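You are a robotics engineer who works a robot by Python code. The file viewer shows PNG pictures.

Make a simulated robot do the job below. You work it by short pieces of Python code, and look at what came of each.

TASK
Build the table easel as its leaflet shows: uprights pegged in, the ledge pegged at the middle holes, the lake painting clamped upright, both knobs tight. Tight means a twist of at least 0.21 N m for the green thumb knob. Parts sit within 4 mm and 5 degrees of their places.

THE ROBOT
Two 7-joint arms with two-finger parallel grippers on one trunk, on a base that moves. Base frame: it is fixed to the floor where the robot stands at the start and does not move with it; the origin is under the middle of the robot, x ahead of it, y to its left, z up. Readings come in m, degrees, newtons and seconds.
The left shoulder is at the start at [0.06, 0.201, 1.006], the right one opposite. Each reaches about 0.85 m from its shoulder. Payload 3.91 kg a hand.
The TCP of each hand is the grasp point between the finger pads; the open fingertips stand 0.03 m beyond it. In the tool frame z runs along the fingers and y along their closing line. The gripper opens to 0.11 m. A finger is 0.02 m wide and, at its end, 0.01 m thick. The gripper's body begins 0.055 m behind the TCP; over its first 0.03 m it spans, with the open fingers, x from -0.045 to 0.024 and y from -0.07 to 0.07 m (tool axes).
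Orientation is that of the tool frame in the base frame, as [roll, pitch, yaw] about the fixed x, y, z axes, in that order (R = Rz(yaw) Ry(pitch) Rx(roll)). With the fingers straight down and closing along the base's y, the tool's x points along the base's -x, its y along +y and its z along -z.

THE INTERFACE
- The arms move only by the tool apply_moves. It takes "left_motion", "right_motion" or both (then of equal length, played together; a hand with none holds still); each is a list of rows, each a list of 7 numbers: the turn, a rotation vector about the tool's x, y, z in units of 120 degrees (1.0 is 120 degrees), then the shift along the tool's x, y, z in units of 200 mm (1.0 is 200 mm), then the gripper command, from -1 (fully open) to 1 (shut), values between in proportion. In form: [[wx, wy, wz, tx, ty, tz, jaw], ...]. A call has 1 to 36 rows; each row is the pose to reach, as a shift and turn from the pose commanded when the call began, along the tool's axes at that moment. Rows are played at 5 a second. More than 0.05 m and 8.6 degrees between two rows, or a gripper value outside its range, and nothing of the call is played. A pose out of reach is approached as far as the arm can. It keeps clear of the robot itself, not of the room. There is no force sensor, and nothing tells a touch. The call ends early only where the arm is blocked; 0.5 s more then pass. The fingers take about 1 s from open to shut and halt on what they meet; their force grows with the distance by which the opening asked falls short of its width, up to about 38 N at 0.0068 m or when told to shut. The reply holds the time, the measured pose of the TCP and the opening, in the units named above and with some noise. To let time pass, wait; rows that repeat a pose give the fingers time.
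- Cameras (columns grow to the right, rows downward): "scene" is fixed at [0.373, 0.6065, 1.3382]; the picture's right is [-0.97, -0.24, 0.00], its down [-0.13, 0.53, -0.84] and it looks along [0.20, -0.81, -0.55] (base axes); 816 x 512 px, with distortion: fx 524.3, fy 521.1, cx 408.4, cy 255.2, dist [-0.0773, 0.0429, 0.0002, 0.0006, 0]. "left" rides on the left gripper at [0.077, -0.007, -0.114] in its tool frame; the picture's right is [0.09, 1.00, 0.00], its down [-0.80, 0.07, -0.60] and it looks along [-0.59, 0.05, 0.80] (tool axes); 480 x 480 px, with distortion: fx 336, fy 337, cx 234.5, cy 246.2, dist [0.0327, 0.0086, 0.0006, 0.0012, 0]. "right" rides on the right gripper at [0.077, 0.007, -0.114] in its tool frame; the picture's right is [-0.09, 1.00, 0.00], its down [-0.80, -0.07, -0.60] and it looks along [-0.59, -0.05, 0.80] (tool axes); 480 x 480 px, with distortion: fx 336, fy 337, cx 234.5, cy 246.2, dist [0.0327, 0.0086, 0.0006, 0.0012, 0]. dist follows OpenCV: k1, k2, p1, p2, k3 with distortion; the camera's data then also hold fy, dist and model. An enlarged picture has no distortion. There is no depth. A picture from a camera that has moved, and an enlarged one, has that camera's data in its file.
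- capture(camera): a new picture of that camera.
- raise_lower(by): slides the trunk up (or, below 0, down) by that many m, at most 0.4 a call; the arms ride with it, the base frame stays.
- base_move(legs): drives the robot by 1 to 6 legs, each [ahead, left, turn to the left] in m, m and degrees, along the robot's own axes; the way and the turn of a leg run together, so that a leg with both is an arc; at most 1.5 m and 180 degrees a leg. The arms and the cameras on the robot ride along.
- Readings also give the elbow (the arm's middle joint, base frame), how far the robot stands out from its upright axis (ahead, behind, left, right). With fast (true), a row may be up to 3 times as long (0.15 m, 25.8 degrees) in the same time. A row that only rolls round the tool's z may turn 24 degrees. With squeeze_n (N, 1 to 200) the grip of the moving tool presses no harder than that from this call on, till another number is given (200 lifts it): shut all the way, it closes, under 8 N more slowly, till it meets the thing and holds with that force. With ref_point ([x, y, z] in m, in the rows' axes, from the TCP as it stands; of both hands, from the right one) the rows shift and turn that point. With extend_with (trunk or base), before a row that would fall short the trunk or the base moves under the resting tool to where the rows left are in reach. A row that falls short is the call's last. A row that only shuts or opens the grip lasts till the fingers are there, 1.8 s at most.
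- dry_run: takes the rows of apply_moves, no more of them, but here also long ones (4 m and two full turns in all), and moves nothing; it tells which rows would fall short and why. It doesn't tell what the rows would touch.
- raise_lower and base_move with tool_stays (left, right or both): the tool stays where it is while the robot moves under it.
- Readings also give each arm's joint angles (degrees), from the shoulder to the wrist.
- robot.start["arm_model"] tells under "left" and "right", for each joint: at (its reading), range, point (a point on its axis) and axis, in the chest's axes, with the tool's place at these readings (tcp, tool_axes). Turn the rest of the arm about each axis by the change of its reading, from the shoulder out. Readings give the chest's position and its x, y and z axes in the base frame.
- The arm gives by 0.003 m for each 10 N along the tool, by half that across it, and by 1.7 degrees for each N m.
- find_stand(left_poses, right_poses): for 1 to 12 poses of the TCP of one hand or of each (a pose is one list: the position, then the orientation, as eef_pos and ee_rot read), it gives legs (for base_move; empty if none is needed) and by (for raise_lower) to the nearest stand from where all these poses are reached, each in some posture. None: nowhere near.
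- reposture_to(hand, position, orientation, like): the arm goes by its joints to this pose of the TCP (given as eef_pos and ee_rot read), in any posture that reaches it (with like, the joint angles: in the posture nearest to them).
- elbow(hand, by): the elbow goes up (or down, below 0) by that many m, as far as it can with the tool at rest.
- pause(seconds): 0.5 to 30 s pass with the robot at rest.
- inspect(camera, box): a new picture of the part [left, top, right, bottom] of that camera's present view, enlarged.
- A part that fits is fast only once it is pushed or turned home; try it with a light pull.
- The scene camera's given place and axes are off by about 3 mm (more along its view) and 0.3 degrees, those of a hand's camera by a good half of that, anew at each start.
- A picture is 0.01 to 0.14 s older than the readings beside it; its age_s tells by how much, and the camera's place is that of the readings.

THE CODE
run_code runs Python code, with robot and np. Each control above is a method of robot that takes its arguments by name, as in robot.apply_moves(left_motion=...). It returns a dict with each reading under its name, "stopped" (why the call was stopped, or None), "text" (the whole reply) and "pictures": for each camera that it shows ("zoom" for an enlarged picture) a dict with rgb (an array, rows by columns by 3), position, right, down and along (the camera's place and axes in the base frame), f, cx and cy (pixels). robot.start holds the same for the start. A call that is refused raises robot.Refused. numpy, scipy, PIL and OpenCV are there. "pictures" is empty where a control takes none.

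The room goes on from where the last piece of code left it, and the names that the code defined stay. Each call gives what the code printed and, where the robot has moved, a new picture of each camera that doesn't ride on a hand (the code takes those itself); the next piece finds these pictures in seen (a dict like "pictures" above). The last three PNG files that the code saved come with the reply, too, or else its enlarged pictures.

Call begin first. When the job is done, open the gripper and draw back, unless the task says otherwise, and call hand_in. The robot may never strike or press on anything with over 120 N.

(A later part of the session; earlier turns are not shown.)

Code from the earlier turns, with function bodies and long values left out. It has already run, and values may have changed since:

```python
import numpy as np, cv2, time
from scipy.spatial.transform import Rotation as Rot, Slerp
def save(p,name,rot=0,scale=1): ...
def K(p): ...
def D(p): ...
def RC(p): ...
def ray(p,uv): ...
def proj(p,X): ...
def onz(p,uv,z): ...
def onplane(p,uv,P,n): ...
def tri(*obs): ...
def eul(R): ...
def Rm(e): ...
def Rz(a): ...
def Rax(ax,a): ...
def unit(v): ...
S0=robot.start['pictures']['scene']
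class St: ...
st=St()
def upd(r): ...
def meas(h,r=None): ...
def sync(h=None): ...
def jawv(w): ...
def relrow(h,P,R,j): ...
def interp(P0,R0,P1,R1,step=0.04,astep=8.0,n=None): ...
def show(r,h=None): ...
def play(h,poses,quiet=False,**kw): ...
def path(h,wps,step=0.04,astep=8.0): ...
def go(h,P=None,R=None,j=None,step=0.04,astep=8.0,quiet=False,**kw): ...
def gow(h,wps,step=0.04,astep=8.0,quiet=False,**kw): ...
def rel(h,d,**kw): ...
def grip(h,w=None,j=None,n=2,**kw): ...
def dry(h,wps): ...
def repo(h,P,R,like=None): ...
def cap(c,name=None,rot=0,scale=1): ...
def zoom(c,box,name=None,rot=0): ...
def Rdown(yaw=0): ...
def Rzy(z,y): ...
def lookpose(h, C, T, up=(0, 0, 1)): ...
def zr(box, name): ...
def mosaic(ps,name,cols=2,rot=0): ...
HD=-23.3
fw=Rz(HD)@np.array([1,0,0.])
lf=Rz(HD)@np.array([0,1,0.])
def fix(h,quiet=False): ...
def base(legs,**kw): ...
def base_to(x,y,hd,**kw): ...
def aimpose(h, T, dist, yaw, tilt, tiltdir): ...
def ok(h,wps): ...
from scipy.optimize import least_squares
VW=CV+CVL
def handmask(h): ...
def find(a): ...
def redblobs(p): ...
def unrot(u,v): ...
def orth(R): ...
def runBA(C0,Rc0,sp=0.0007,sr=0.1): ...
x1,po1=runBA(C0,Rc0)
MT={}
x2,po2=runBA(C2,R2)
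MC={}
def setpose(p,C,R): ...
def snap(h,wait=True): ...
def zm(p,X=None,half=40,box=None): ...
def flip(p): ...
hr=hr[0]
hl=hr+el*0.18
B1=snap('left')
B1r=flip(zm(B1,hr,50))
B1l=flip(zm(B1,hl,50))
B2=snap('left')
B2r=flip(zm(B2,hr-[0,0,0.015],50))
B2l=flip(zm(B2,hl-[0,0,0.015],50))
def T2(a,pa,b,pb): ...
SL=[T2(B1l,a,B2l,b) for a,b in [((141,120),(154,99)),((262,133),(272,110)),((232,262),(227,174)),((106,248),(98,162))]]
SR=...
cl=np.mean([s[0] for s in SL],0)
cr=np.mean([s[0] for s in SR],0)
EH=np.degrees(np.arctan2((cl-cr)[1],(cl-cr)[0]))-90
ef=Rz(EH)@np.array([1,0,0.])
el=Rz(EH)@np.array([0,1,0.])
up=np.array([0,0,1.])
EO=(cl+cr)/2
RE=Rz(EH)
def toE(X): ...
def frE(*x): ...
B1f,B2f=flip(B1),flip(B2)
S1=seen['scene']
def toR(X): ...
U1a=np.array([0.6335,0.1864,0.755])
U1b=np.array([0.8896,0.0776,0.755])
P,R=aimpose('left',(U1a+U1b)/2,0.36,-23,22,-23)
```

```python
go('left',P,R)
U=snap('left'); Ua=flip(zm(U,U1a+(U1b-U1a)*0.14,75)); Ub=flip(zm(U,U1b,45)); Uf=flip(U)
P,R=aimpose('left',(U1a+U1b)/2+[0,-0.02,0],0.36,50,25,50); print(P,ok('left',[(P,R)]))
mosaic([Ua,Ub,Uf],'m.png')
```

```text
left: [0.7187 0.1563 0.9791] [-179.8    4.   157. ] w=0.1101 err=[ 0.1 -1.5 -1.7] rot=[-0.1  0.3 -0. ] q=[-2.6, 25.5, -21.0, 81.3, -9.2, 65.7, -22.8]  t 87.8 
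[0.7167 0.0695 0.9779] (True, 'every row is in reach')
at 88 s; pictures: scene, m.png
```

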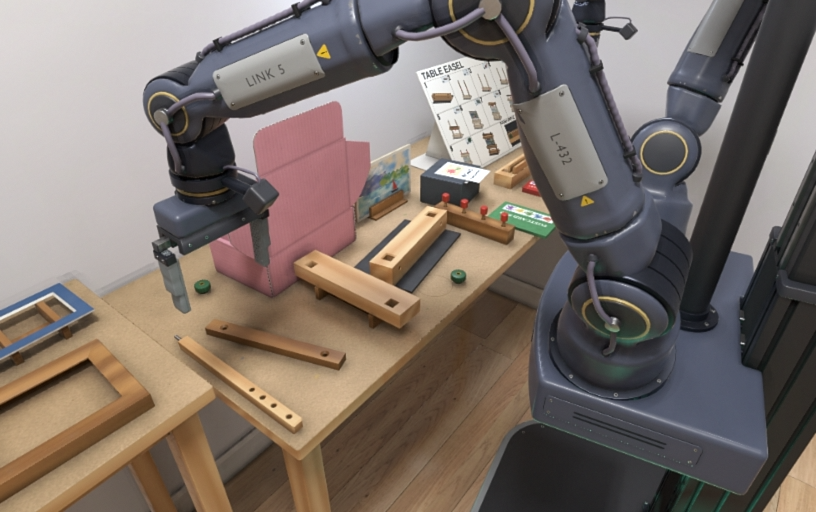

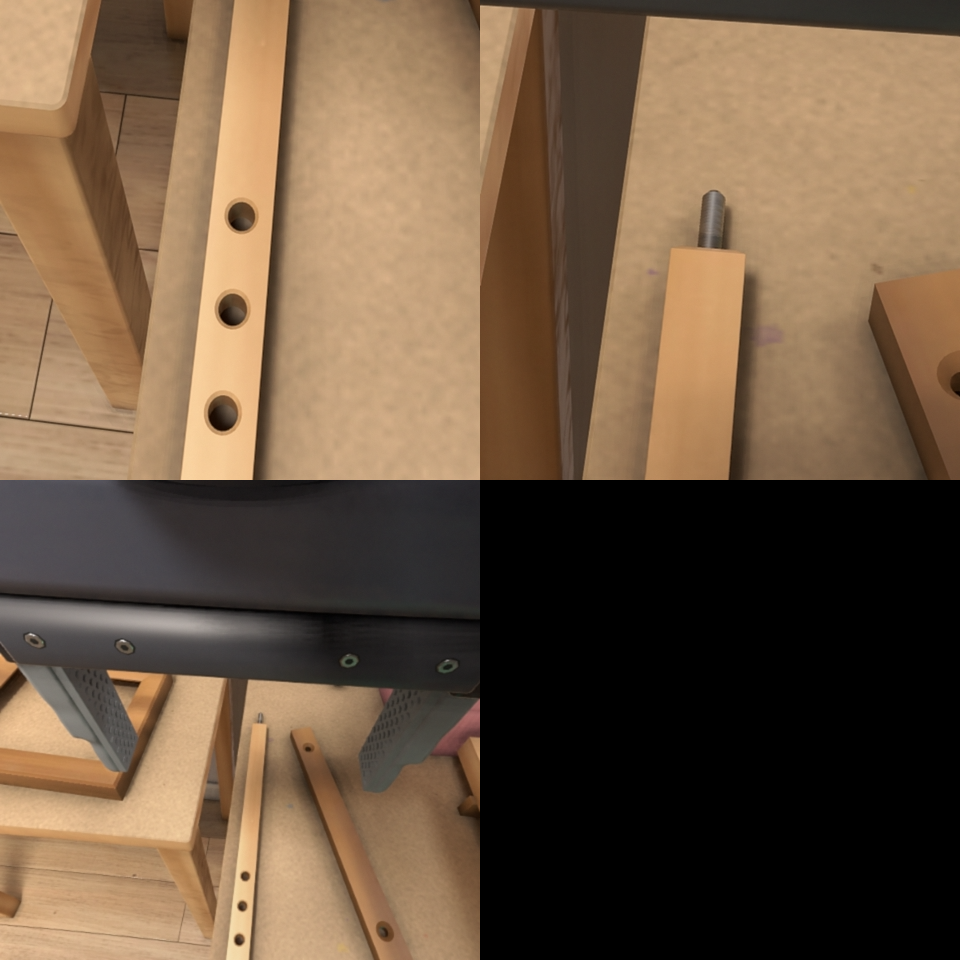

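```python
P,R=aimpose('left',(U1a+U1b)/2+[-0.03,0.01,0],0.36,60,22,60); print(P)
go('left',P,R)
V=snap('left'); Va=flip(zm(V,U1a+(U1b-U1a)*0.17,75)); Vb=flip(zm(V,U1b,45)); Vf=flip(V)
mosaic([Va,Vb,Vf],'m.png')
```

```text
[0.7007 0.1025 0.9808]
left: [0.6994 0.1017 0.981 ] [ 179.9    4.4 -119.8] w=0.1101 err=[-1.3 -0.8  0.2] rot=[0.2 0.  0.2] q=[-24.0, 29.1, -38.8, 85.4, -6.5, 65.6, 65.7]  t 91.0
at 91 s; pictures: scene, m.png
```

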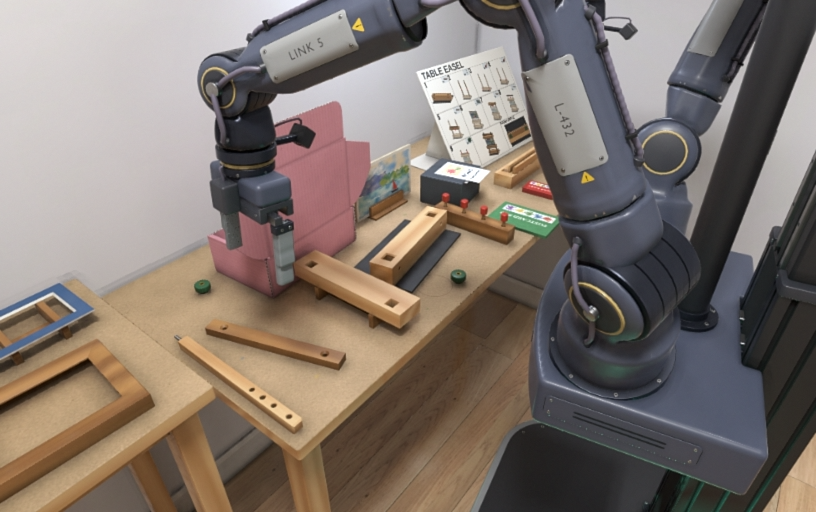

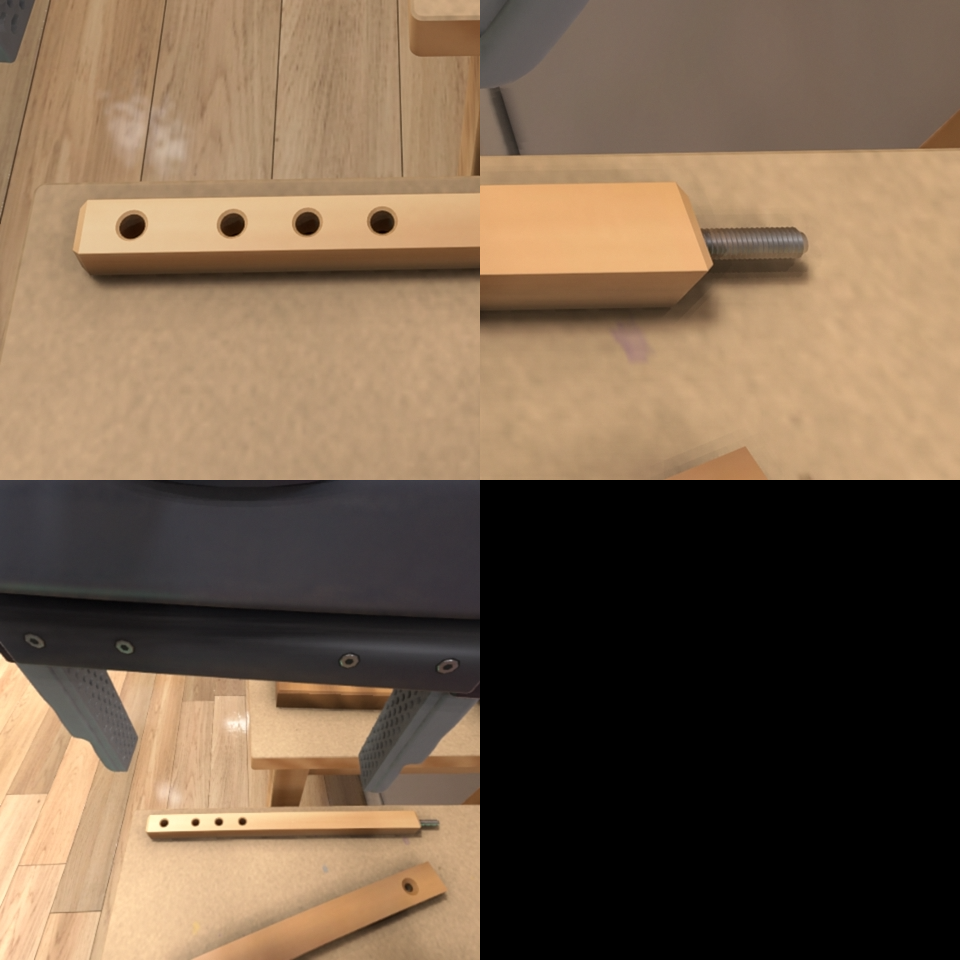

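```python
H=[T2(Ua,a,Va,b) for a,b in [((223,412.5),(232,223.5)),((232,308.5),(307.5,222)),((241,215),(383,220.5))]]
for h in H: print(h)
tl=T2(Ub,(191,249.5),Vb,(197,183)); tr_=T2(Ub,(265,253),Vb,(227,271)); tip=T2(Ub,(233.5,192),Vb,(326,242.5))
print(tl,tr_,tip,np.linalg.norm(tl[0]-tr_[0]))
zU=np.mean([h[0][2] for h in H]+[tl[0][2],tr_[0][2]])
h0=onz(Va,(132,225),zU); c1=onz(Va,(87,200.5),zU); c2=onz(Va,(80,253),zU); print(h0,c1,c2,np.linalg.norm(c1-c2))
topc=(tl[0]+tr_[0])/2; ax1=unit((topc-h0)*[1,1,0]); print(np.degrees(np.arctan2(ax1[1],ax1[0])))
for n,x in [('botcorner',(c1+c2)/2),('h1',H[0][0]),('h2',H[1][0]),('h3',H[2][0]),('top',topc),('tip',tip[0])]: print(n,np.round((x-h0)@ax1*1000,1),np.round(np.cross(ax1,x-h0)[2]*1000,1))
print('side table',T2(Ua,(66,107),Va,(412,17)),T2(Uf,(190,358),Vf,(251,277)))
print('frame',T2(Uf,(124,303),Vf,(277,217)))
print('spot',T2(Ub,(288,335),Vb,(152,342)))
print('bar',T2(Uf,(308,268),Vf,(409,406)),onz(Uf,(384,451),0.757))
```

```text
(array([0.6775, 0.1728, 0.7577]), np.float64(0.000333547908096499))
(array([0.6995, 0.1633, 0.7573]), np.float64(0.0003372380415441416))
(array([0.7216, 0.1536, 0.7573]), np.float64(0.00025302812643808687))
(array([0.8892, 0.0894, 0.7565]), np.float64(0.00017981032808459766)) (array([0.8814, 0.0733, 0.7576]), np.float64(0.0006053901096042913)) (array([0.9092, 0.071 , 0.7483]), np.float64(0.0005379254775527506)) 0.017868681172356803
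[0.6481 0.1859 0.7573] [0.6372 0.2    0.7573] [0.6308 0.1839 0.7573] 0.01730707461956049
-23.775222873502376
botcorner -15.4 -0.1
h1 32.2 -0.1
h2 56.2 0.1
h3 80.2 0.1
top 259.2 -0.0
tip 285.3 0.1
side table (array([0.7501, 0.1934, 0.8015]), np.float64(0.00017662407390210203)) (array([0.7504, 0.1925, 0.8034]), np.float64(0.0013385078238007237))
frame (array([0.8022, 0.2351, 0.8295]), np.float64(0.0024959531402824263))
spot (array([0.8689, 0.0712, 0.7405]), np.float64(0.0003535677799321528))
bar (array([0.8345, 0.0365, 0.7532]), np.float64(0.00012685791235198394)) [0.6466 0.0565 0.757 ]
at 91 s; pictures: none, as the robot has not moved
```

```python
ZT=0.740
def servo(h,P=None,R=None,tol=0.0006,atol=0.2,n=3,verbose=True):
    P=st.cmd[h][0] if P is None else np.array(P,float); R=st.cmd[h][1] if R is None else R
    for i in range(n+1):
        p=snap(h); Pm,Rm_=p['tcp']; e=P-Pm; a=np.degrees(Rot.from_matrix(R@Rm_.T).as_rotvec())
        if verbose: print('  servo',np.round(e*1000,1),np.round(a,2))
        if (np.linalg.norm(e)<tol and np.linalg.norm(a)<atol) or i==n: break
        st.cmd[h]=(Pm,Rm_); go(h,P,R,quiet=True)
    st.cmd[h]=(P,R); return p
def draw(p,segs=(),pts=(),col=(0,255,0)):
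    q=dict(p); a=np.ascontiguousarray(p['rgb']).astype(np.uint8).copy()
    for s in segs:
        X=np.array([np.array(s[0])+(np.array(s[1])-np.array(s[0]))*t for t in np.linspace(0,1,12)])
        if (((X-p['position'])@np.array(p['along']))<0.01).any(): continue
        uv=proj(p,X); cv2.polylines(a,[np.round(uv*16).astype(np.int32)],False,col,1,cv2.LINE_AA,4)
    for X in pts:
        u,v=proj(p,X)[0]; cv2.drawMarker(a,(int(round(u)),int(round(v))),col,cv2.MARKER_CROSS,9,1)
    q['rgb']=a; return q
def boxsegs(O,R,lo,hi):
    c=[O+R@np.array([x,y,z]) for x in (lo[0],hi[0]) for y in (lo[1],hi[1]) for z in (lo[2],hi[2])]
    return [(c[i],c[j]) for i in range(8) for j in range(i+1,8) if bin(i^j).count('1')==1]
G1=h0+ax1*0.15; G1[2]=ZT+0.033; RG1=Rdown(-23.78)
sync('left'); go('left',G1+[0,0,0.13],RG1,j=jawv(0.038))
go('left',G1+[0,0,0.05])
p=servo('left')
U1O=h0-[0,0,0.00875]
save(draw(flip(p),boxsegs(U1O,Rz(-23.78),(-0.0154,-0.00875,-0.00875),(0.259,0.00875,0.00875))),'l.png',scale=1.6)
```

```text
left: [0.7865 0.1261 0.9017] [-180.     0.1  155.9] w=0.0381 err=[ 1.1  0.7 -1.3] rot=[-0.  -0.1 -0.3] q=[3.3, 43.7, -14.7, 66.0, -10.0, 66.6, -20.5]  t 94.1 
left: [0.7855 0.1256 0.8211] [-179.8    0.   156.3] w=0.0381 err=[ 0.1  0.2 -1.9] rot=[-0.2  0.1  0.1] q=[6.3, 50.4, -14.4, 68.5, -9.7, 56.9, -20.4]  t 94.9 
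  servo [-1.6 -0.9  0.2] [0.17 0.08 0.01]
  servo [ 0.1  0.7 -0.4] [ 0.23  0.06 -0.07]
  servo [1.4 0.3 0.3] [-0.39 -0.13  0.03]
  servo [-1.4  0.2  0.8] [ 0.03 -0.06  0.02]
at 99 s; pictures: scene, l.png
```

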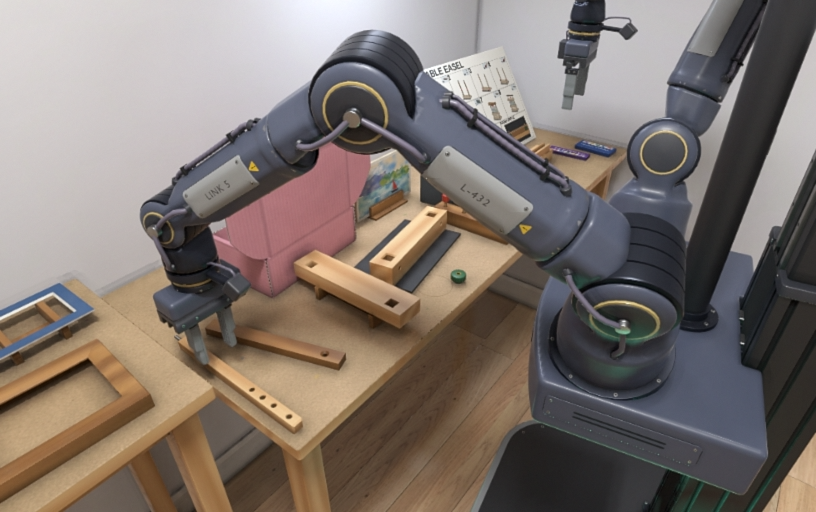

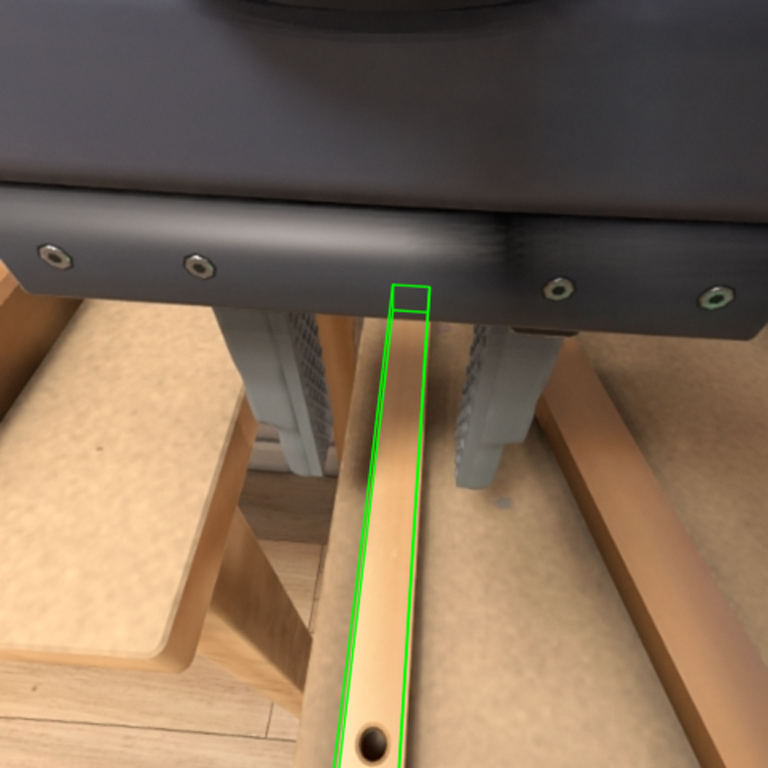

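```python
go('left',G1+[0,0,0.015],step=0.02); go('left',G1,step=0.008)
p=snap('left'); print(p['tcp'][0]-G1)
grip('left',j=1,n=3,squeeze_n=40)
pg1=snap('left'); print(pg1['tcp'][0]-G1)
go('left',G1+[0,0,0.03],step=0.01)
p=snap('left')
# upright frame in tool: origin hole0 on the axis; x toward the stud, y left, z hole axis (up while lying)
def toT(p,X): return p['tcp'][1].T@(np.array(X)-p['tcp'][0])
def frT(p,x): return p['tcp'][0]+p['tcp'][1]@np.array(x,float)
UinT=(np.array([0.15,0,G1[2]-U1O[2]]),np.diag([-1.,1,-1])); print(UinT)
def usegs(P,R,U): return boxsegs(P+R@U[0],R@U[1],(-0.0154,-0.00875,-0.00875),(0.259,0.00875,0.00875))
mosaic([draw(flip(pg1),usegs(*pg1['tcp'],UinT)),draw(flip(p),usegs(*p['tcp'],UinT))],'m.png')
```

```text
left: [0.7866 0.1265 0.7886] [-179.9   -0.1  156.2] w=0.0381 err=[1.2 1.1 0.6] rot=[-0.1  0.1 -0. ] q=[6.9, 54.1, -15.6, 68.7, -8.3, 53.0, -21.2]  t 99.4 
left: [0.7857 0.1251 0.7724] [-179.9   -0.1  156.2] w=0.0381 err=[ 0.3 -0.3 -0.6] rot=[-0.1  0.1 -0. ] q=[7.6, 55.7, -15.5, 68.4, -8.2, 51.5, -21.2]  t 100.3 
[ 0.0013  0.0002 -0.0002]
left: [0.786  0.1251 0.7719] [-179.9   -0.1  156.2] w=0.0172 err=[ 0.6 -0.3 -1.1] rot=[-0.1  0.1 -0. ] q=[7.6, 55.8, -15.5, 68.3, -8.3, 51.5, -21.2]  t 101.9 
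[ 0.0013 -0.0002 -0.0008]
left: [0.7851 0.1248 0.8025] [-180.    -0.1  156.2] w=0.0172 err=[-0.3 -0.6 -0.5] rot=[ 0.   0.1 -0. ] q=[6.4, 52.5, -15.6, 68.7, -8.5, 54.6, -21.1]  t 103.6 
(array([0.15  , 0.    , 0.0245]), array([[-1.,  0.,  0.],
       [ 0.,  1.,  0.],
       [ 0.,  0., -1.]]))
at 104 s; pictures: scene, m.png
```

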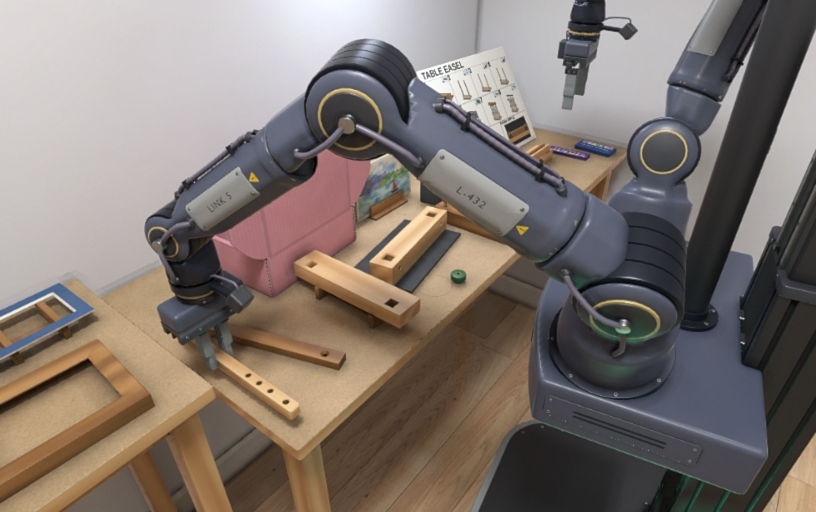

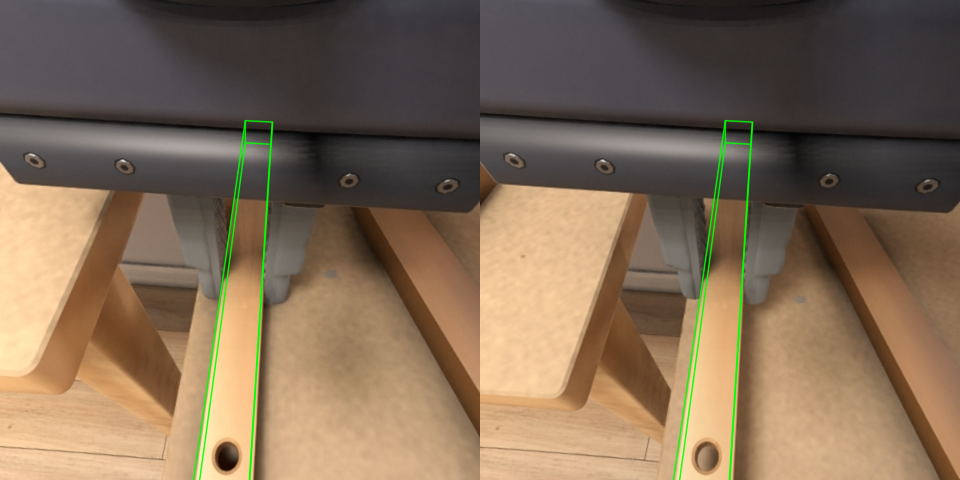

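```python
gow('left',[(G1+[0,0,0.14],None),((0.60,0.08,1.0),Rdown(EH))])
base_to(-0.01,-0.17,EH)
def Rfw(yaw,pitch,xdown=True):
    # tool z points toward yaw, 'pitch' degrees below horizontal; xdown: camera underneath
    z=np.array([np.cos(np.radians(pitch)),0,-np.sin(np.radians(pitch))]); return Rz(yaw)@Rzy(z,[0,1,0] if xdown else [0,-1,0])
RI=Rfw(EH,0); print(RI@UinT[1])
def upr_tcp(side,dz,U=None):
    U=U or UinT
    return frE(0,side*0.0942,-0.0178+dz)-RI@U[0]
print(upr_tcp(1,0))
print(ok('left',[((0.52,-0.12,1.03),Rfw(EH,45)),((0.54,-0.15,1.03),RI),(upr_tcp(1,0.06),RI),(upr_tcp(1,0),RI)]))
```

```text
left: [0.6006 0.0811 0.9999] [180.    0.4 166.1] w=0.0172 err=[ 0.6  1.1 -0.1] rot=[-0.1 -0.4 -0.4] q=[-18.1, 10.7, -18.3, 103.4, -18.2, 67.2, 7.1]  t 106.5 
[-0.0095, -0.1669, -13.5] [0.453, 0.287, 0.358, 0.514] None
left: [ 0.4492 -0.0117  0.9997] [180.    0.3 166.3] w=0.0172 err=[0. 0. 0.] rot=[0. 0. 0.] q=[-18.1, 10.7, -18.3, 103.4, -18.2, 67.1, 7.0] right: [ 0.1428 -0.6629  1.0299] [179.9   0.4 165.9] w=0.1098 err=[0. 0. 0.] rot=[0. 0. 0.] q=[-1.9, -12.6, -31.3, 106.8, -24.6, 74.7, -24.3]  t 108.3 
[[ 0.      0.2332 -0.9724]
 [ 0.      0.9724  0.2332]
 [ 1.      0.      0.    ]]
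[ 0.583  -0.1785  0.9253]
(True, 'every row is in reach')
at 108 s; pictures: scene
```

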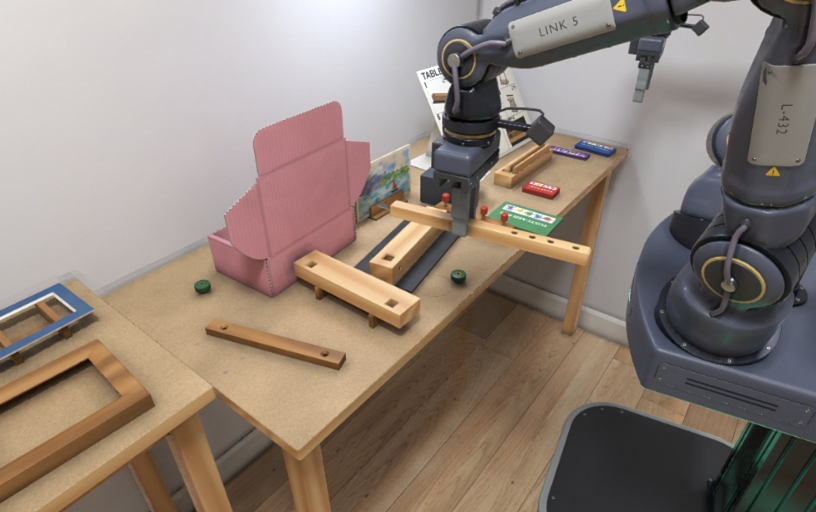

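```python
gow('left',[((0.52,-0.12,1.03),Rfw(EH,45)),((0.54,-0.15,1.03),RI)],astep=6)
go('left',upr_tcp(1,0.062),RI,step=0.02)
print(st.last['left_elbow'])
```

```text
left: [ 0.5394 -0.1503  1.0312] [128.   89.8 114.6] w=0.0172 err=[-0.6 -0.3  1.2] rot=[0.2 0.1 0.1] q=[-69.8, 64.0, -75.1, 131.1, 6.3, -59.4, 37.4]  t 113.7 
left: [ 0.5816 -0.1776  0.9878] [134.   89.8 120.6] w=0.0172 err=[-1.4  0.9  0.5] rot=[0.2 0.1 0.1] q=[-62.3, 72.0, -68.0, 121.5, 13.3, -58.9, 37.0]  t 115.1 
[0.1887, -0.2461, 1.2038]
at 115 s; pictures: scene
```

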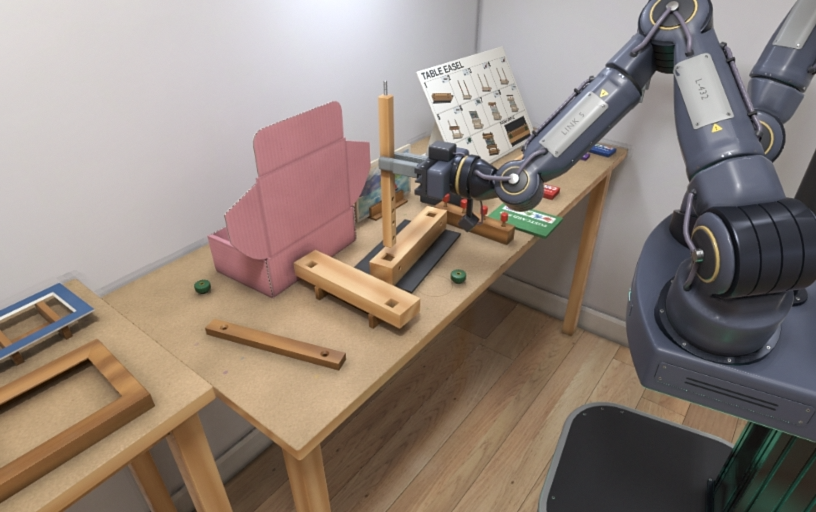

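```python
def scn(): 
    p=dict(cap('scene')); p['hand']='scene'
    if 'SCP' in globals(): setpose(p,*SCP)
    return p
P,R=lookpose('right',frE(-0.13,-0.22,0.17),frE(0,0.094,0.01),up=(0,0,-1)); print(P,toE(P),eul(R),ok('right',[((0.35,-0.6,1.0),Rdown(30)),(P,R)]))
s=scn(); z=zm(s,frE(0,0.094,0.01),43); save(z,'z.png')
```

```text
[ 0.4926 -0.3535  0.9418] [-0.0715 -0.0971  0.1487] [-180.       47.0443 -125.9782] (True, 'every row is in reach')
at 115 s; pictures: scene, z.png
```

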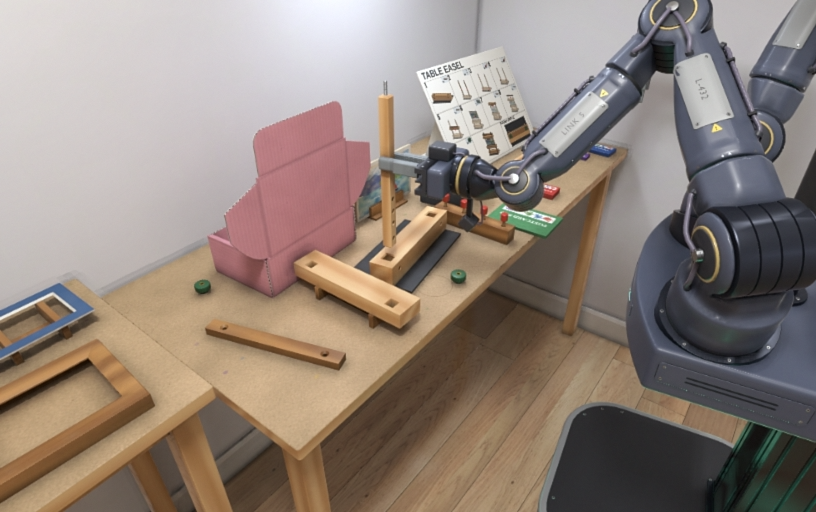

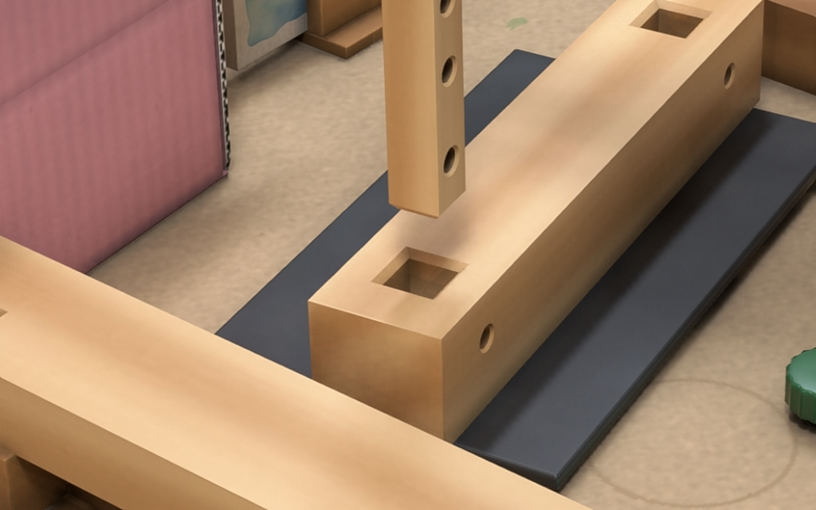

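```python
def fitcam(obs,p0,sp=0.004,sr=0.4):
    C0_,R0_=np.array(p0['position'],float),orth(RC(p0))
    def f(x):
        out=[]
        for p,X,uv,sg in obs:
            q=dict(p); setpose(q,C0_+x[:3],Rot.from_rotvec(x[3:]).as_matrix()@R0_); out+=list((proj(q,X)[0]-uv)/sg)
        return np.r_[out,x[:3]/sp,x[3:]/np.radians(sr)]
    r=least_squares(f,np.zeros(6),x_scale=1e-3); x=r.x; print('cam',np.round(x[:3]*1000,1),np.round(np.degrees(x[3:]),2),'res',np.round(r.fun[:-6],1))
    return C0_+x[:3],Rot.from_rotvec(x[3:]).as_matrix()@R0_
mm=lambda *a: frE(np.array(a)/1000.)
obs=[(z,mm(*a),b,1.5) for a,b in [((11.6,105.7,0),(372,281)),((11.5,82.7,0),(408,247)),((-11.5,82.7,0),(467,264)),((-11.6,105.7,0),(433,299)),((23.8,124,0),(308,301)),((-23.8,124,0),(442,339)),((-23.8,94.2,-17.8),(486.5,338.5)),((-23.8,-94.2,-17.8),(728.5,75)),((11.6,-82.7,0),(631,26)),((-11.6,-82.7,0),(687,39))]]
PEG=(x1[-12:].reshape(4,3)+x2[-12:].reshape(4,3))/2
bl=redblobs(S0)
for X in PEG:
    uv=proj(S0,X)[0]; b=min(bl,key=lambda b:np.linalg.norm(b-uv)) if bl else uv+99
    print(uv,b)
    if np.linalg.norm(b-uv)<6: obs.append((S0,X,b,0.6))
# earlier zoom of the scene (box 150,250,430,440) has the same intrinsics when repeated
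z1=dict(zoom('scene',[150,250,430,440]))
obs+=[(z1,h0,(410,440),1.5),(z1,H[0][0],(369.5,411),1.5),(z1,H[2][0],(312,369.5),1.5),(z1,tl[0],(114,244),2),(z1,tr_[0],(138,228),2)]
SCP=fitcam(obs,S0)
sync('right'); gow('right',[((0.35,-0.6,1.0),Rdown(30)),(P,R)])
```

```text
[443.8638 197.6202] [540.4923 188.2487]
[462.6208 203.5354] [540.4923 188.2487]
[481.9957 210.0744] [540.4923 188.2487]
[502.2758 216.949 ] [540.4923 188.2487]
cam [-0.8  2.   2.1] [0.25 0.02 0.24] res [-0.3 -0.3 -0.6 -0.8  1.5 -0.3  1.3  0.   1.  -1.3 -0.8 -0.4  0.  -1.1 -0.   1.3 -1.5  0.3 -0.4  1.2 -0.9  1.4 -0.7  0.5 -0.5  0.8  0.7  0.3  1.6  0. ]
right: [ 0.4907 -0.3539  0.9448] [ 179.9   46.9 -126.2] w=0.1098 err=[-1.9 -0.4  3. ] rot=[-0.1  0.1 -0.1] q=[3.7, 32.8, 10.2, 100.0, 32.1, 32.6, -91.7]  t 118.3
at 118 s; pictures: scene, 204_zoom.png
```

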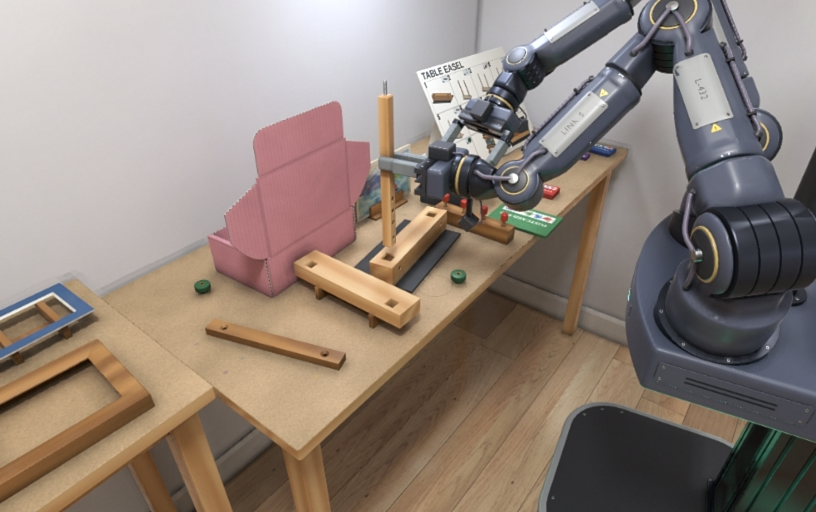

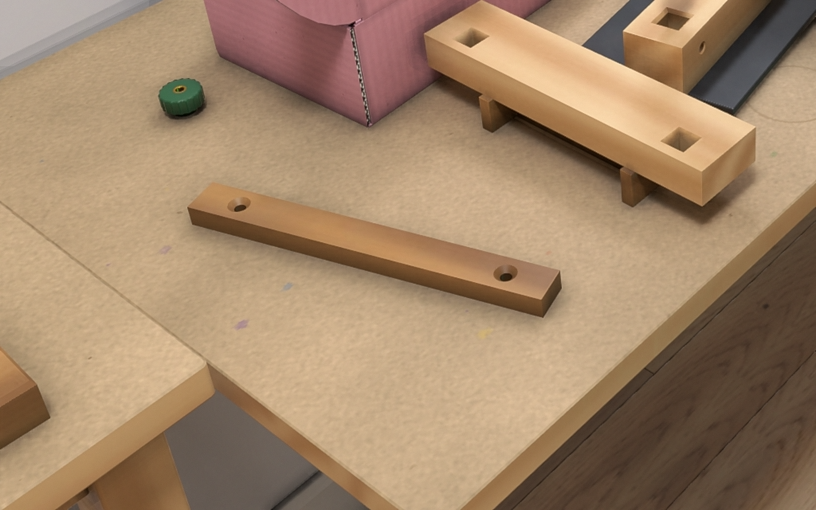

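```python
go('left',upr_tcp(1,0.0405),RI,step=0.01)
RU=RI@UinT[1]
def ideal_upr(side,dz): return boxsegs(frE(0,side*0.0942,-0.0178+dz),RU,(-0.0154,-0.00875,-0.00875),(0.259,0.00875,0.00875))
def socket(side): 
    c=[frE(a*0.01155,side*0.0942+b*0.01155,0) for a,b in [(1,1),(1,-1),(-1,-1),(-1,1)]]; return [(c[i],c[(i+1)%4]) for i in range(4)]
def look_upr(side,dz,h='right',half=30):
    s=scn(); zs=zm(s,frE(0,side*0.0942,0.01),43); p=snap(h); zr_=flip(zm(p,frE(0,side*0.0942,0.01),half+10))
    zt=zm(s,frE(0,side*0.0942,0.23),43)
    sg=ideal_upr(side,dz)+socket(side)
    a=draw(zs,sg)['rgb'][:,170:650]; b=draw(zt,sg)['rgb'][:,170:650]
    mosaic([a,draw(zr_,sg),b],'m.png',cols=3); return zs,zr_,zt
zs,zr_,zt=look_upr(1,0.0405)
```

```text
left: [ 0.5833 -0.1775  0.9676] [123.5  89.8 110. ] w=0.0172 err=[0.3 1.  1.8] rot=[ 0.2  0.1 -0. ] q=[-60.5, 75.6, -66.2, 121.1, 15.9, -61.4, 38.0]  t 119.3
at 120 s; pictures: scene, m.png
```

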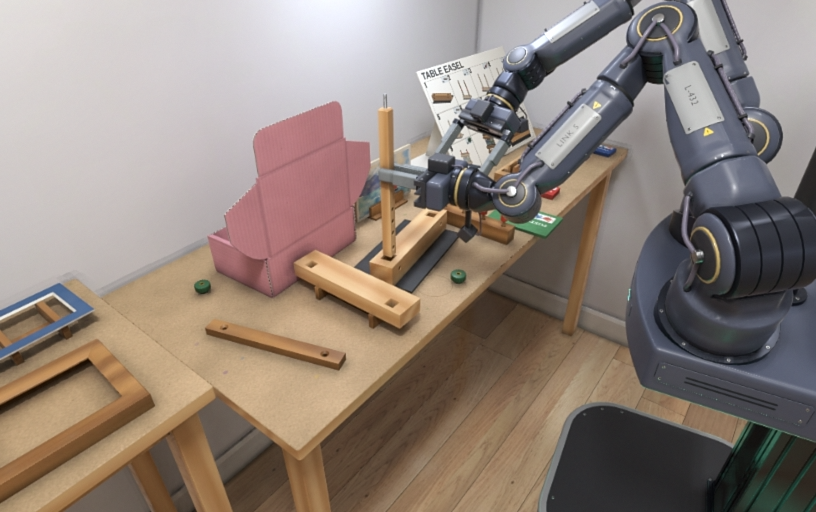

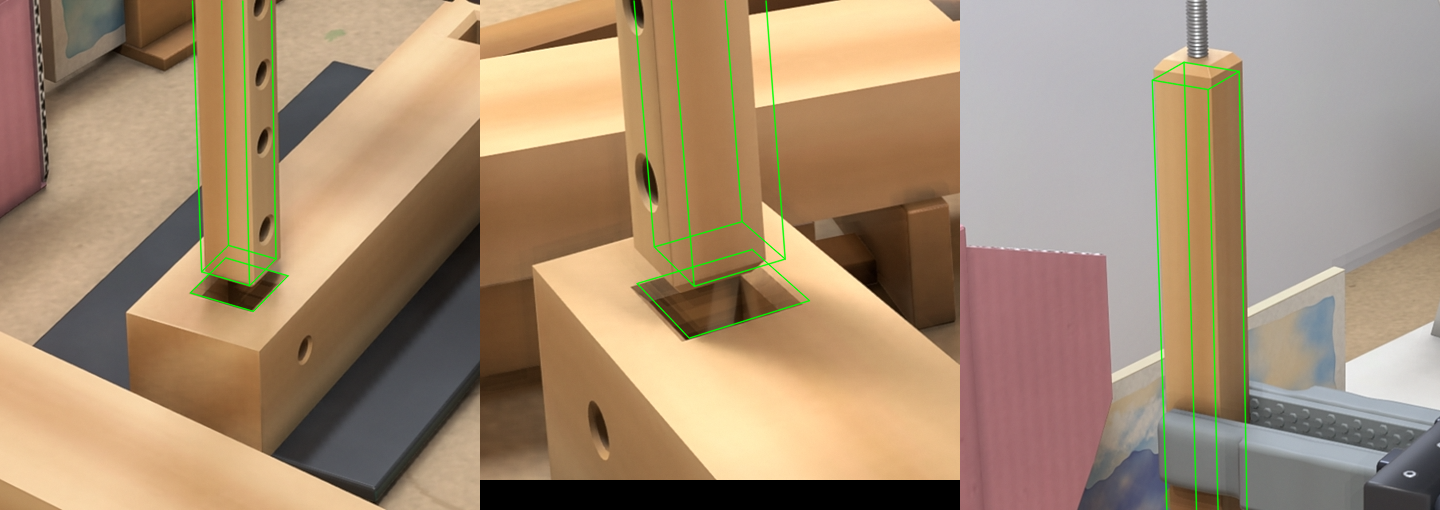

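```python
off=RE@np.array([0.002,-0.0016,-0.0015])
go('left',upr_tcp(1,0.037)+off,RI,step=0.01)
zs,zr_,zt=look_upr(1,0.037)
```

```text
left: [ 0.5839 -0.18    0.9616] [133.1  89.8 119.5] w=0.0172 err=[-0.7  0.5  0.8] rot=[ 0.2  0.1 -0.1] q=[-60.1, 76.5, -65.4, 120.5, 16.9, -61.6, 37.8]  t 120.3
at 121 s; pictures: scene, m.png
```

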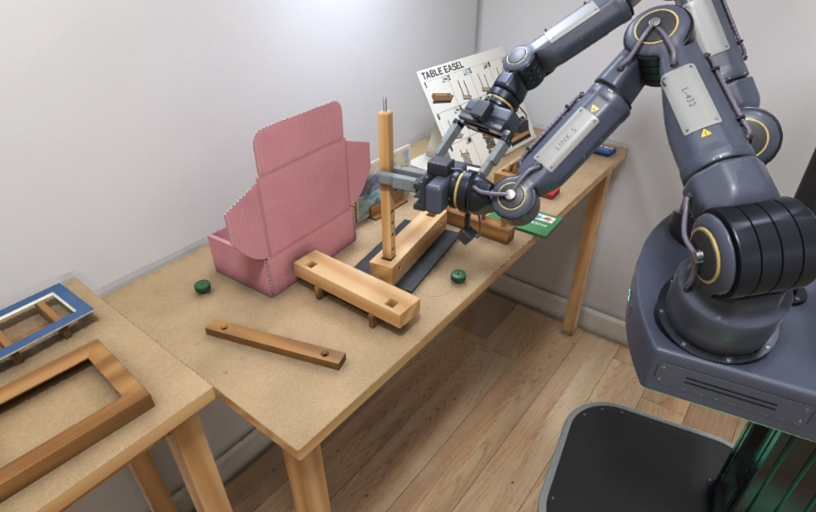

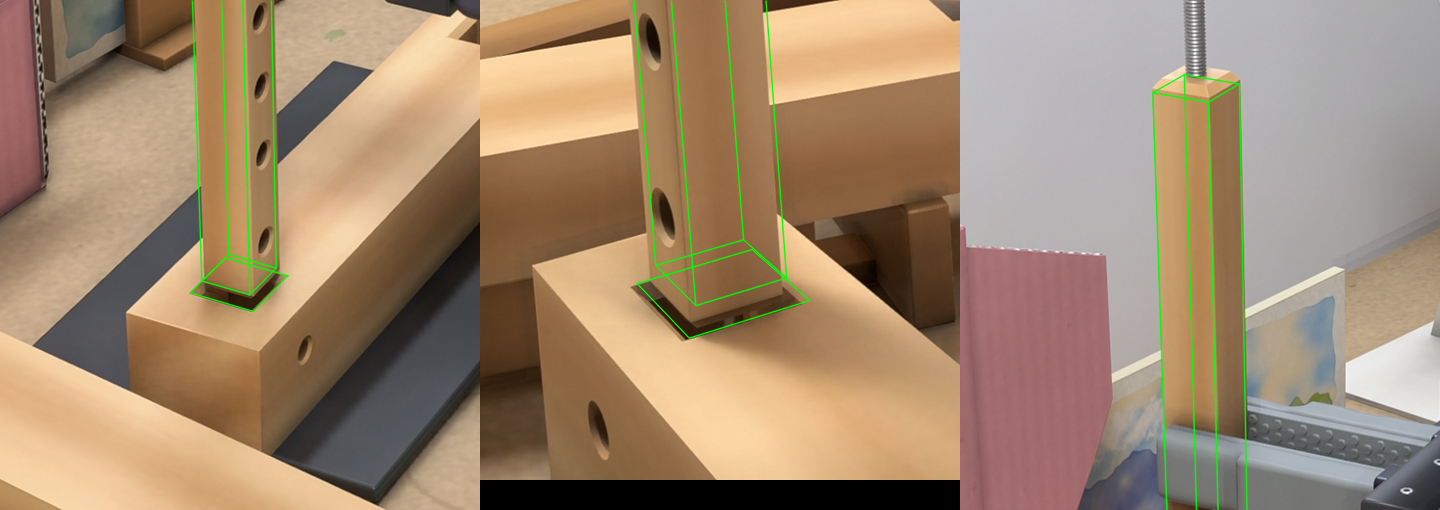

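```python
def errE(h):
    P,R=meas(h); c=st.cmd[h]
    return np.round((P-c[0])@RE*1000,1),np.round(np.degrees(Rot.from_matrix(R@c[1].T).as_rotvec())@RE,1)
for dz in (0.028,0.018,0.008,0.002,-0.002):
    go('left',upr_tcp(1,dz)+off,RI,step=0.004,quiet=True); e=errE('left'); print(dz,e,st.last['left_grip_width'])
    if e[0][2]>3.0: break
zs,zr_,zt=look_upr(1,0.0)
```

```text
0.028 (array([-1.2, -0.1,  0.4]), array([0.7, 0.1, 0.2])) 0.0172
0.018 (array([ 0.7,  0.7, -0.1]), array([0.6, 0.1, 0.1])) 0.0172
0.008 (array([-0.6,  1.4,  1.6]), array([ 0.6, -0.1,  0.1])) 0.0172
0.002 (array([-1.7,  2.5,  0.1]), array([ 0.3, -0.1, -0.1])) 0.0172
-0.002 (array([-3.4,  0.2,  3.3]), array([ 0.6, -0.4, -0. ])) 0.0172
at 126 s; pictures: scene, m.png
```

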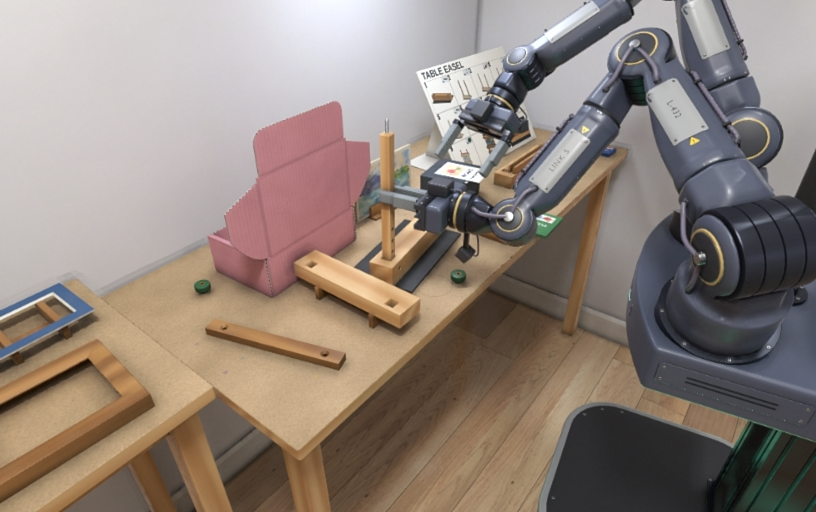

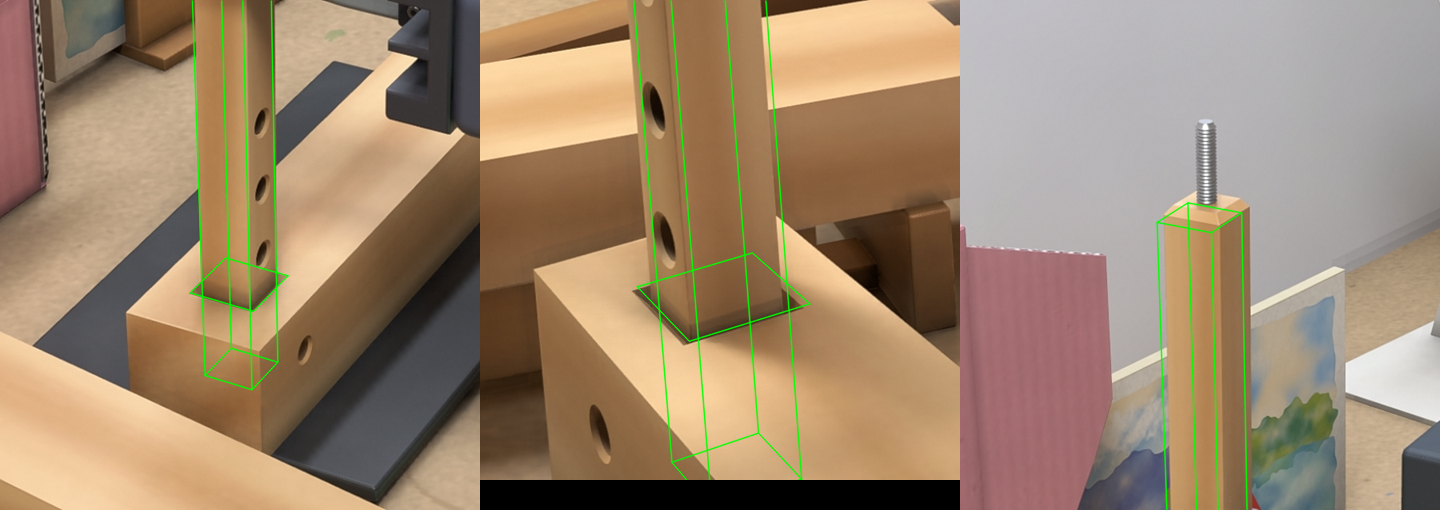

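```python
go('left',upr_tcp(1,0.0005)+off,RI,step=0.004,quiet=True); print(errE('left'))
grip('left',w=0.04,n=3)
rel('left',-ef*0.06+up*0.0,step=0.02)
s=scn(); zs=zm(s,frE(0,0.0942,0.02),43); p=snap('right'); zr_=flip(zm(p,frE(-0.01,0.0942,0.025),50))
hp=[frE(-0.00875,0.0942,-0.0178+d) for d in (0.0322,0.0562,0.0802)]+[frE(-0.0238,0.0942,-0.0178)]
mosaic([draw(zs,pts=hp),draw(zr_,pts=hp)],'m.png')
```

```text
(array([-2.9, -0.1,  1. ]), array([ 0.6, -0.2, -0. ]))
left: [ 0.5835 -0.1804  0.9249] [-172.2   89.9  174.4] w=0.04 err=[-1.1  0.1  0.6] rot=[0.  0.1 0.1] q=[-57.3, 82.1, -61.9, 119.1, 21.5, -65.1, 38.5]  t 127.2 
left: [ 0.525  -0.1668  0.9257] [-164.5   89.8 -177.9] w=0.04 err=[-1.2 -0.3  1.4] rot=[-0.   0.2  0.1] q=[-62.8, 81.9, -59.4, 130.3, 24.9, -71.4, 39.9]  t 128.2
at 129 s; pictures: scene, m.png
```

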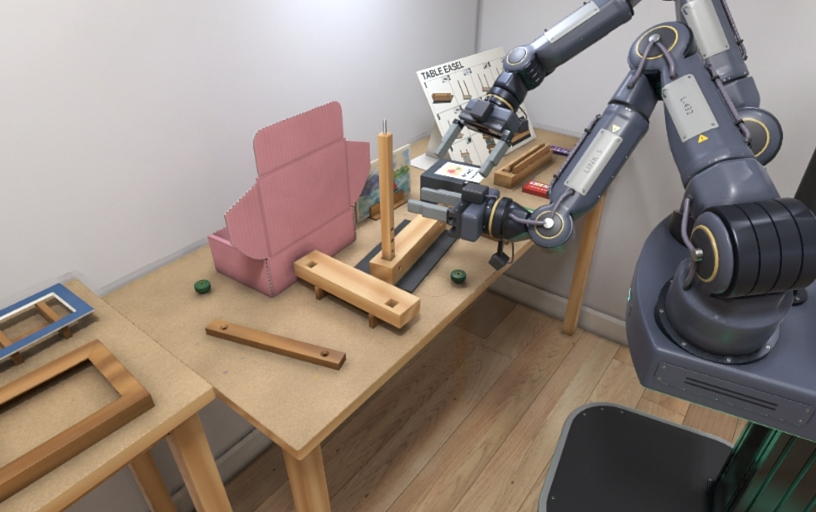

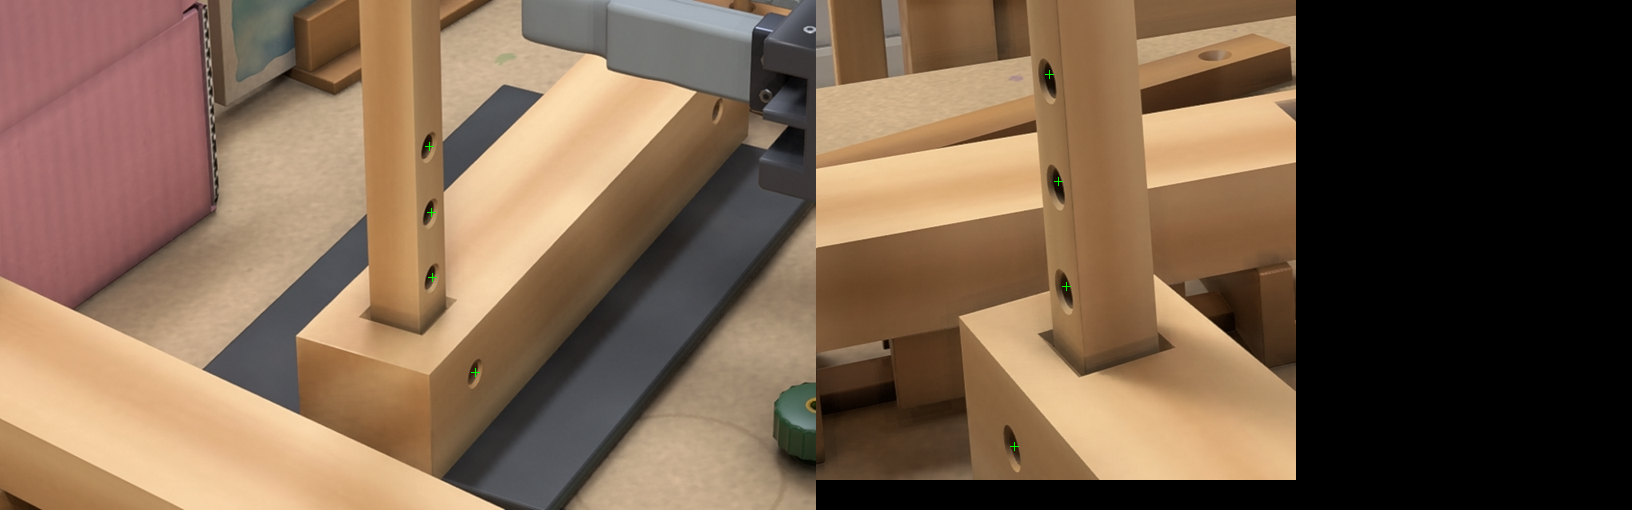

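```python
sync()
gow('right',[((0.42,-0.48,1.0),None),((0.25,-0.58,1.03),Rdown(-10))])
gow('left',[((0.50,-0.14,1.02),RI),((0.44,-0.06,1.03),Rfw(EH,45)),((0.30,0.02,1.03),Rdown(EH))],astep=7)
print(st.last['left_elbow'],st.last['right_elbow'],st.last['stands out'])
```

```text
right: [ 0.2509 -0.5791  1.0273] [-179.9    0.2  169.8] w=0.1098 err=[ 0.9  0.9 -2.7] rot=[-0.1 -0.2 -0.2] q=[9.2, -2.0, -0.6, 106.7, -20.8, 72.5, -7.4]  t 132.0 
left: [0.3015 0.0204 1.0306] [-179.8    0.1  166.4] w=0.04 err=[1.5 0.4 0.6] rot=[-0.2 -0.1 -0.1] q=[-112.8, 34.4, -132.7, 123.9, 6.8, 72.5, -25.2]  t 136.4 
[0.0079, -0.0367, 1.3291] [-0.0342, -0.4867, 1.3245] [0.394, 0.287, 0.313, 0.408]
at 136 s; pictures: scene
```

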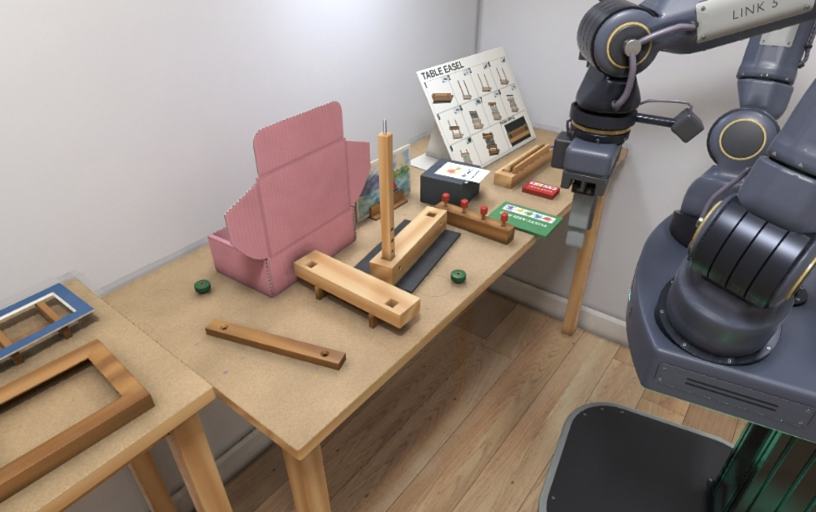

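```python
def frR(*x):
    a,b,h=st.last['robot x, y, heading']; return np.array([a,b,0])+Rz(h)@np.array(x,float)
def hdg(): return st.last['robot x, y, heading'][2]
QL=[-27,-12,-9,119,-21,80,23]; QR=[27,-12,9,119,21,80,-23]
repo('left',frR(0.28,0.24,1.04),Rdown(hdg()),like=QL)
def uv_(u,v,z=0): return fw*u+lf*v+up*z
b=uv_(0.12,-0.01); base_to(b[0],b[1],HD)
b=uv_(0.235,-0.01); base_to(b[0],b[1],HD)
```

```text
left: [0.3198 0.0017 1.0394] [-179.8    0.   166.6] w=0.04 err=[ 1.   0.5 -0.6] rot=[-0.2  0.   0.1] q=[-23.6, -13.3, -10.4, 120.0, -22.1, 78.8, 19.1]  t 140.6 
[0.1045, -0.0617, -23.1] [0.394, 0.287, 0.414, 0.408] None
left: [0.4583 0.0493 1.0398] [-179.8   -0.1  156.7] w=0.04 err=[0. 0. 0.] rot=[0. 0. 0.] q=[-23.7, -13.3, -10.5, 120.0, -22.1, 78.8, 19.1] right: [ 0.2917 -0.5105  1.0279] [-179.9    0.3  160.1] w=0.1098 err=[0. 0. 0.] rot=[0. 0. 0.] q=[9.2, -1.9, -0.6, 106.5, -20.8, 72.6, -7.6]  t 142.8 
[0.2188, -0.1014, -23.5] [0.395, 0.287, 0.414, 0.408] None
left: [0.5699 0.0078 1.0382] [-179.8   -0.2  156.7] w=0.04 err=[0. 0. 0.] rot=[0. 0. 0.] q=[-23.7, -13.2, -10.5, 120.0, -22.1, 78.8, 19.1] right: [ 0.4041 -0.5519  1.0273] [-179.9    0.3  160.2] w=0.1098 err=[0. 0. 0.] rot=[0. 0. 0.] q=[9.2, -1.9, -0.6, 106.4, -20.8, 72.6, -7.6]  t 144.3
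at 144 s; pictures: scene
```

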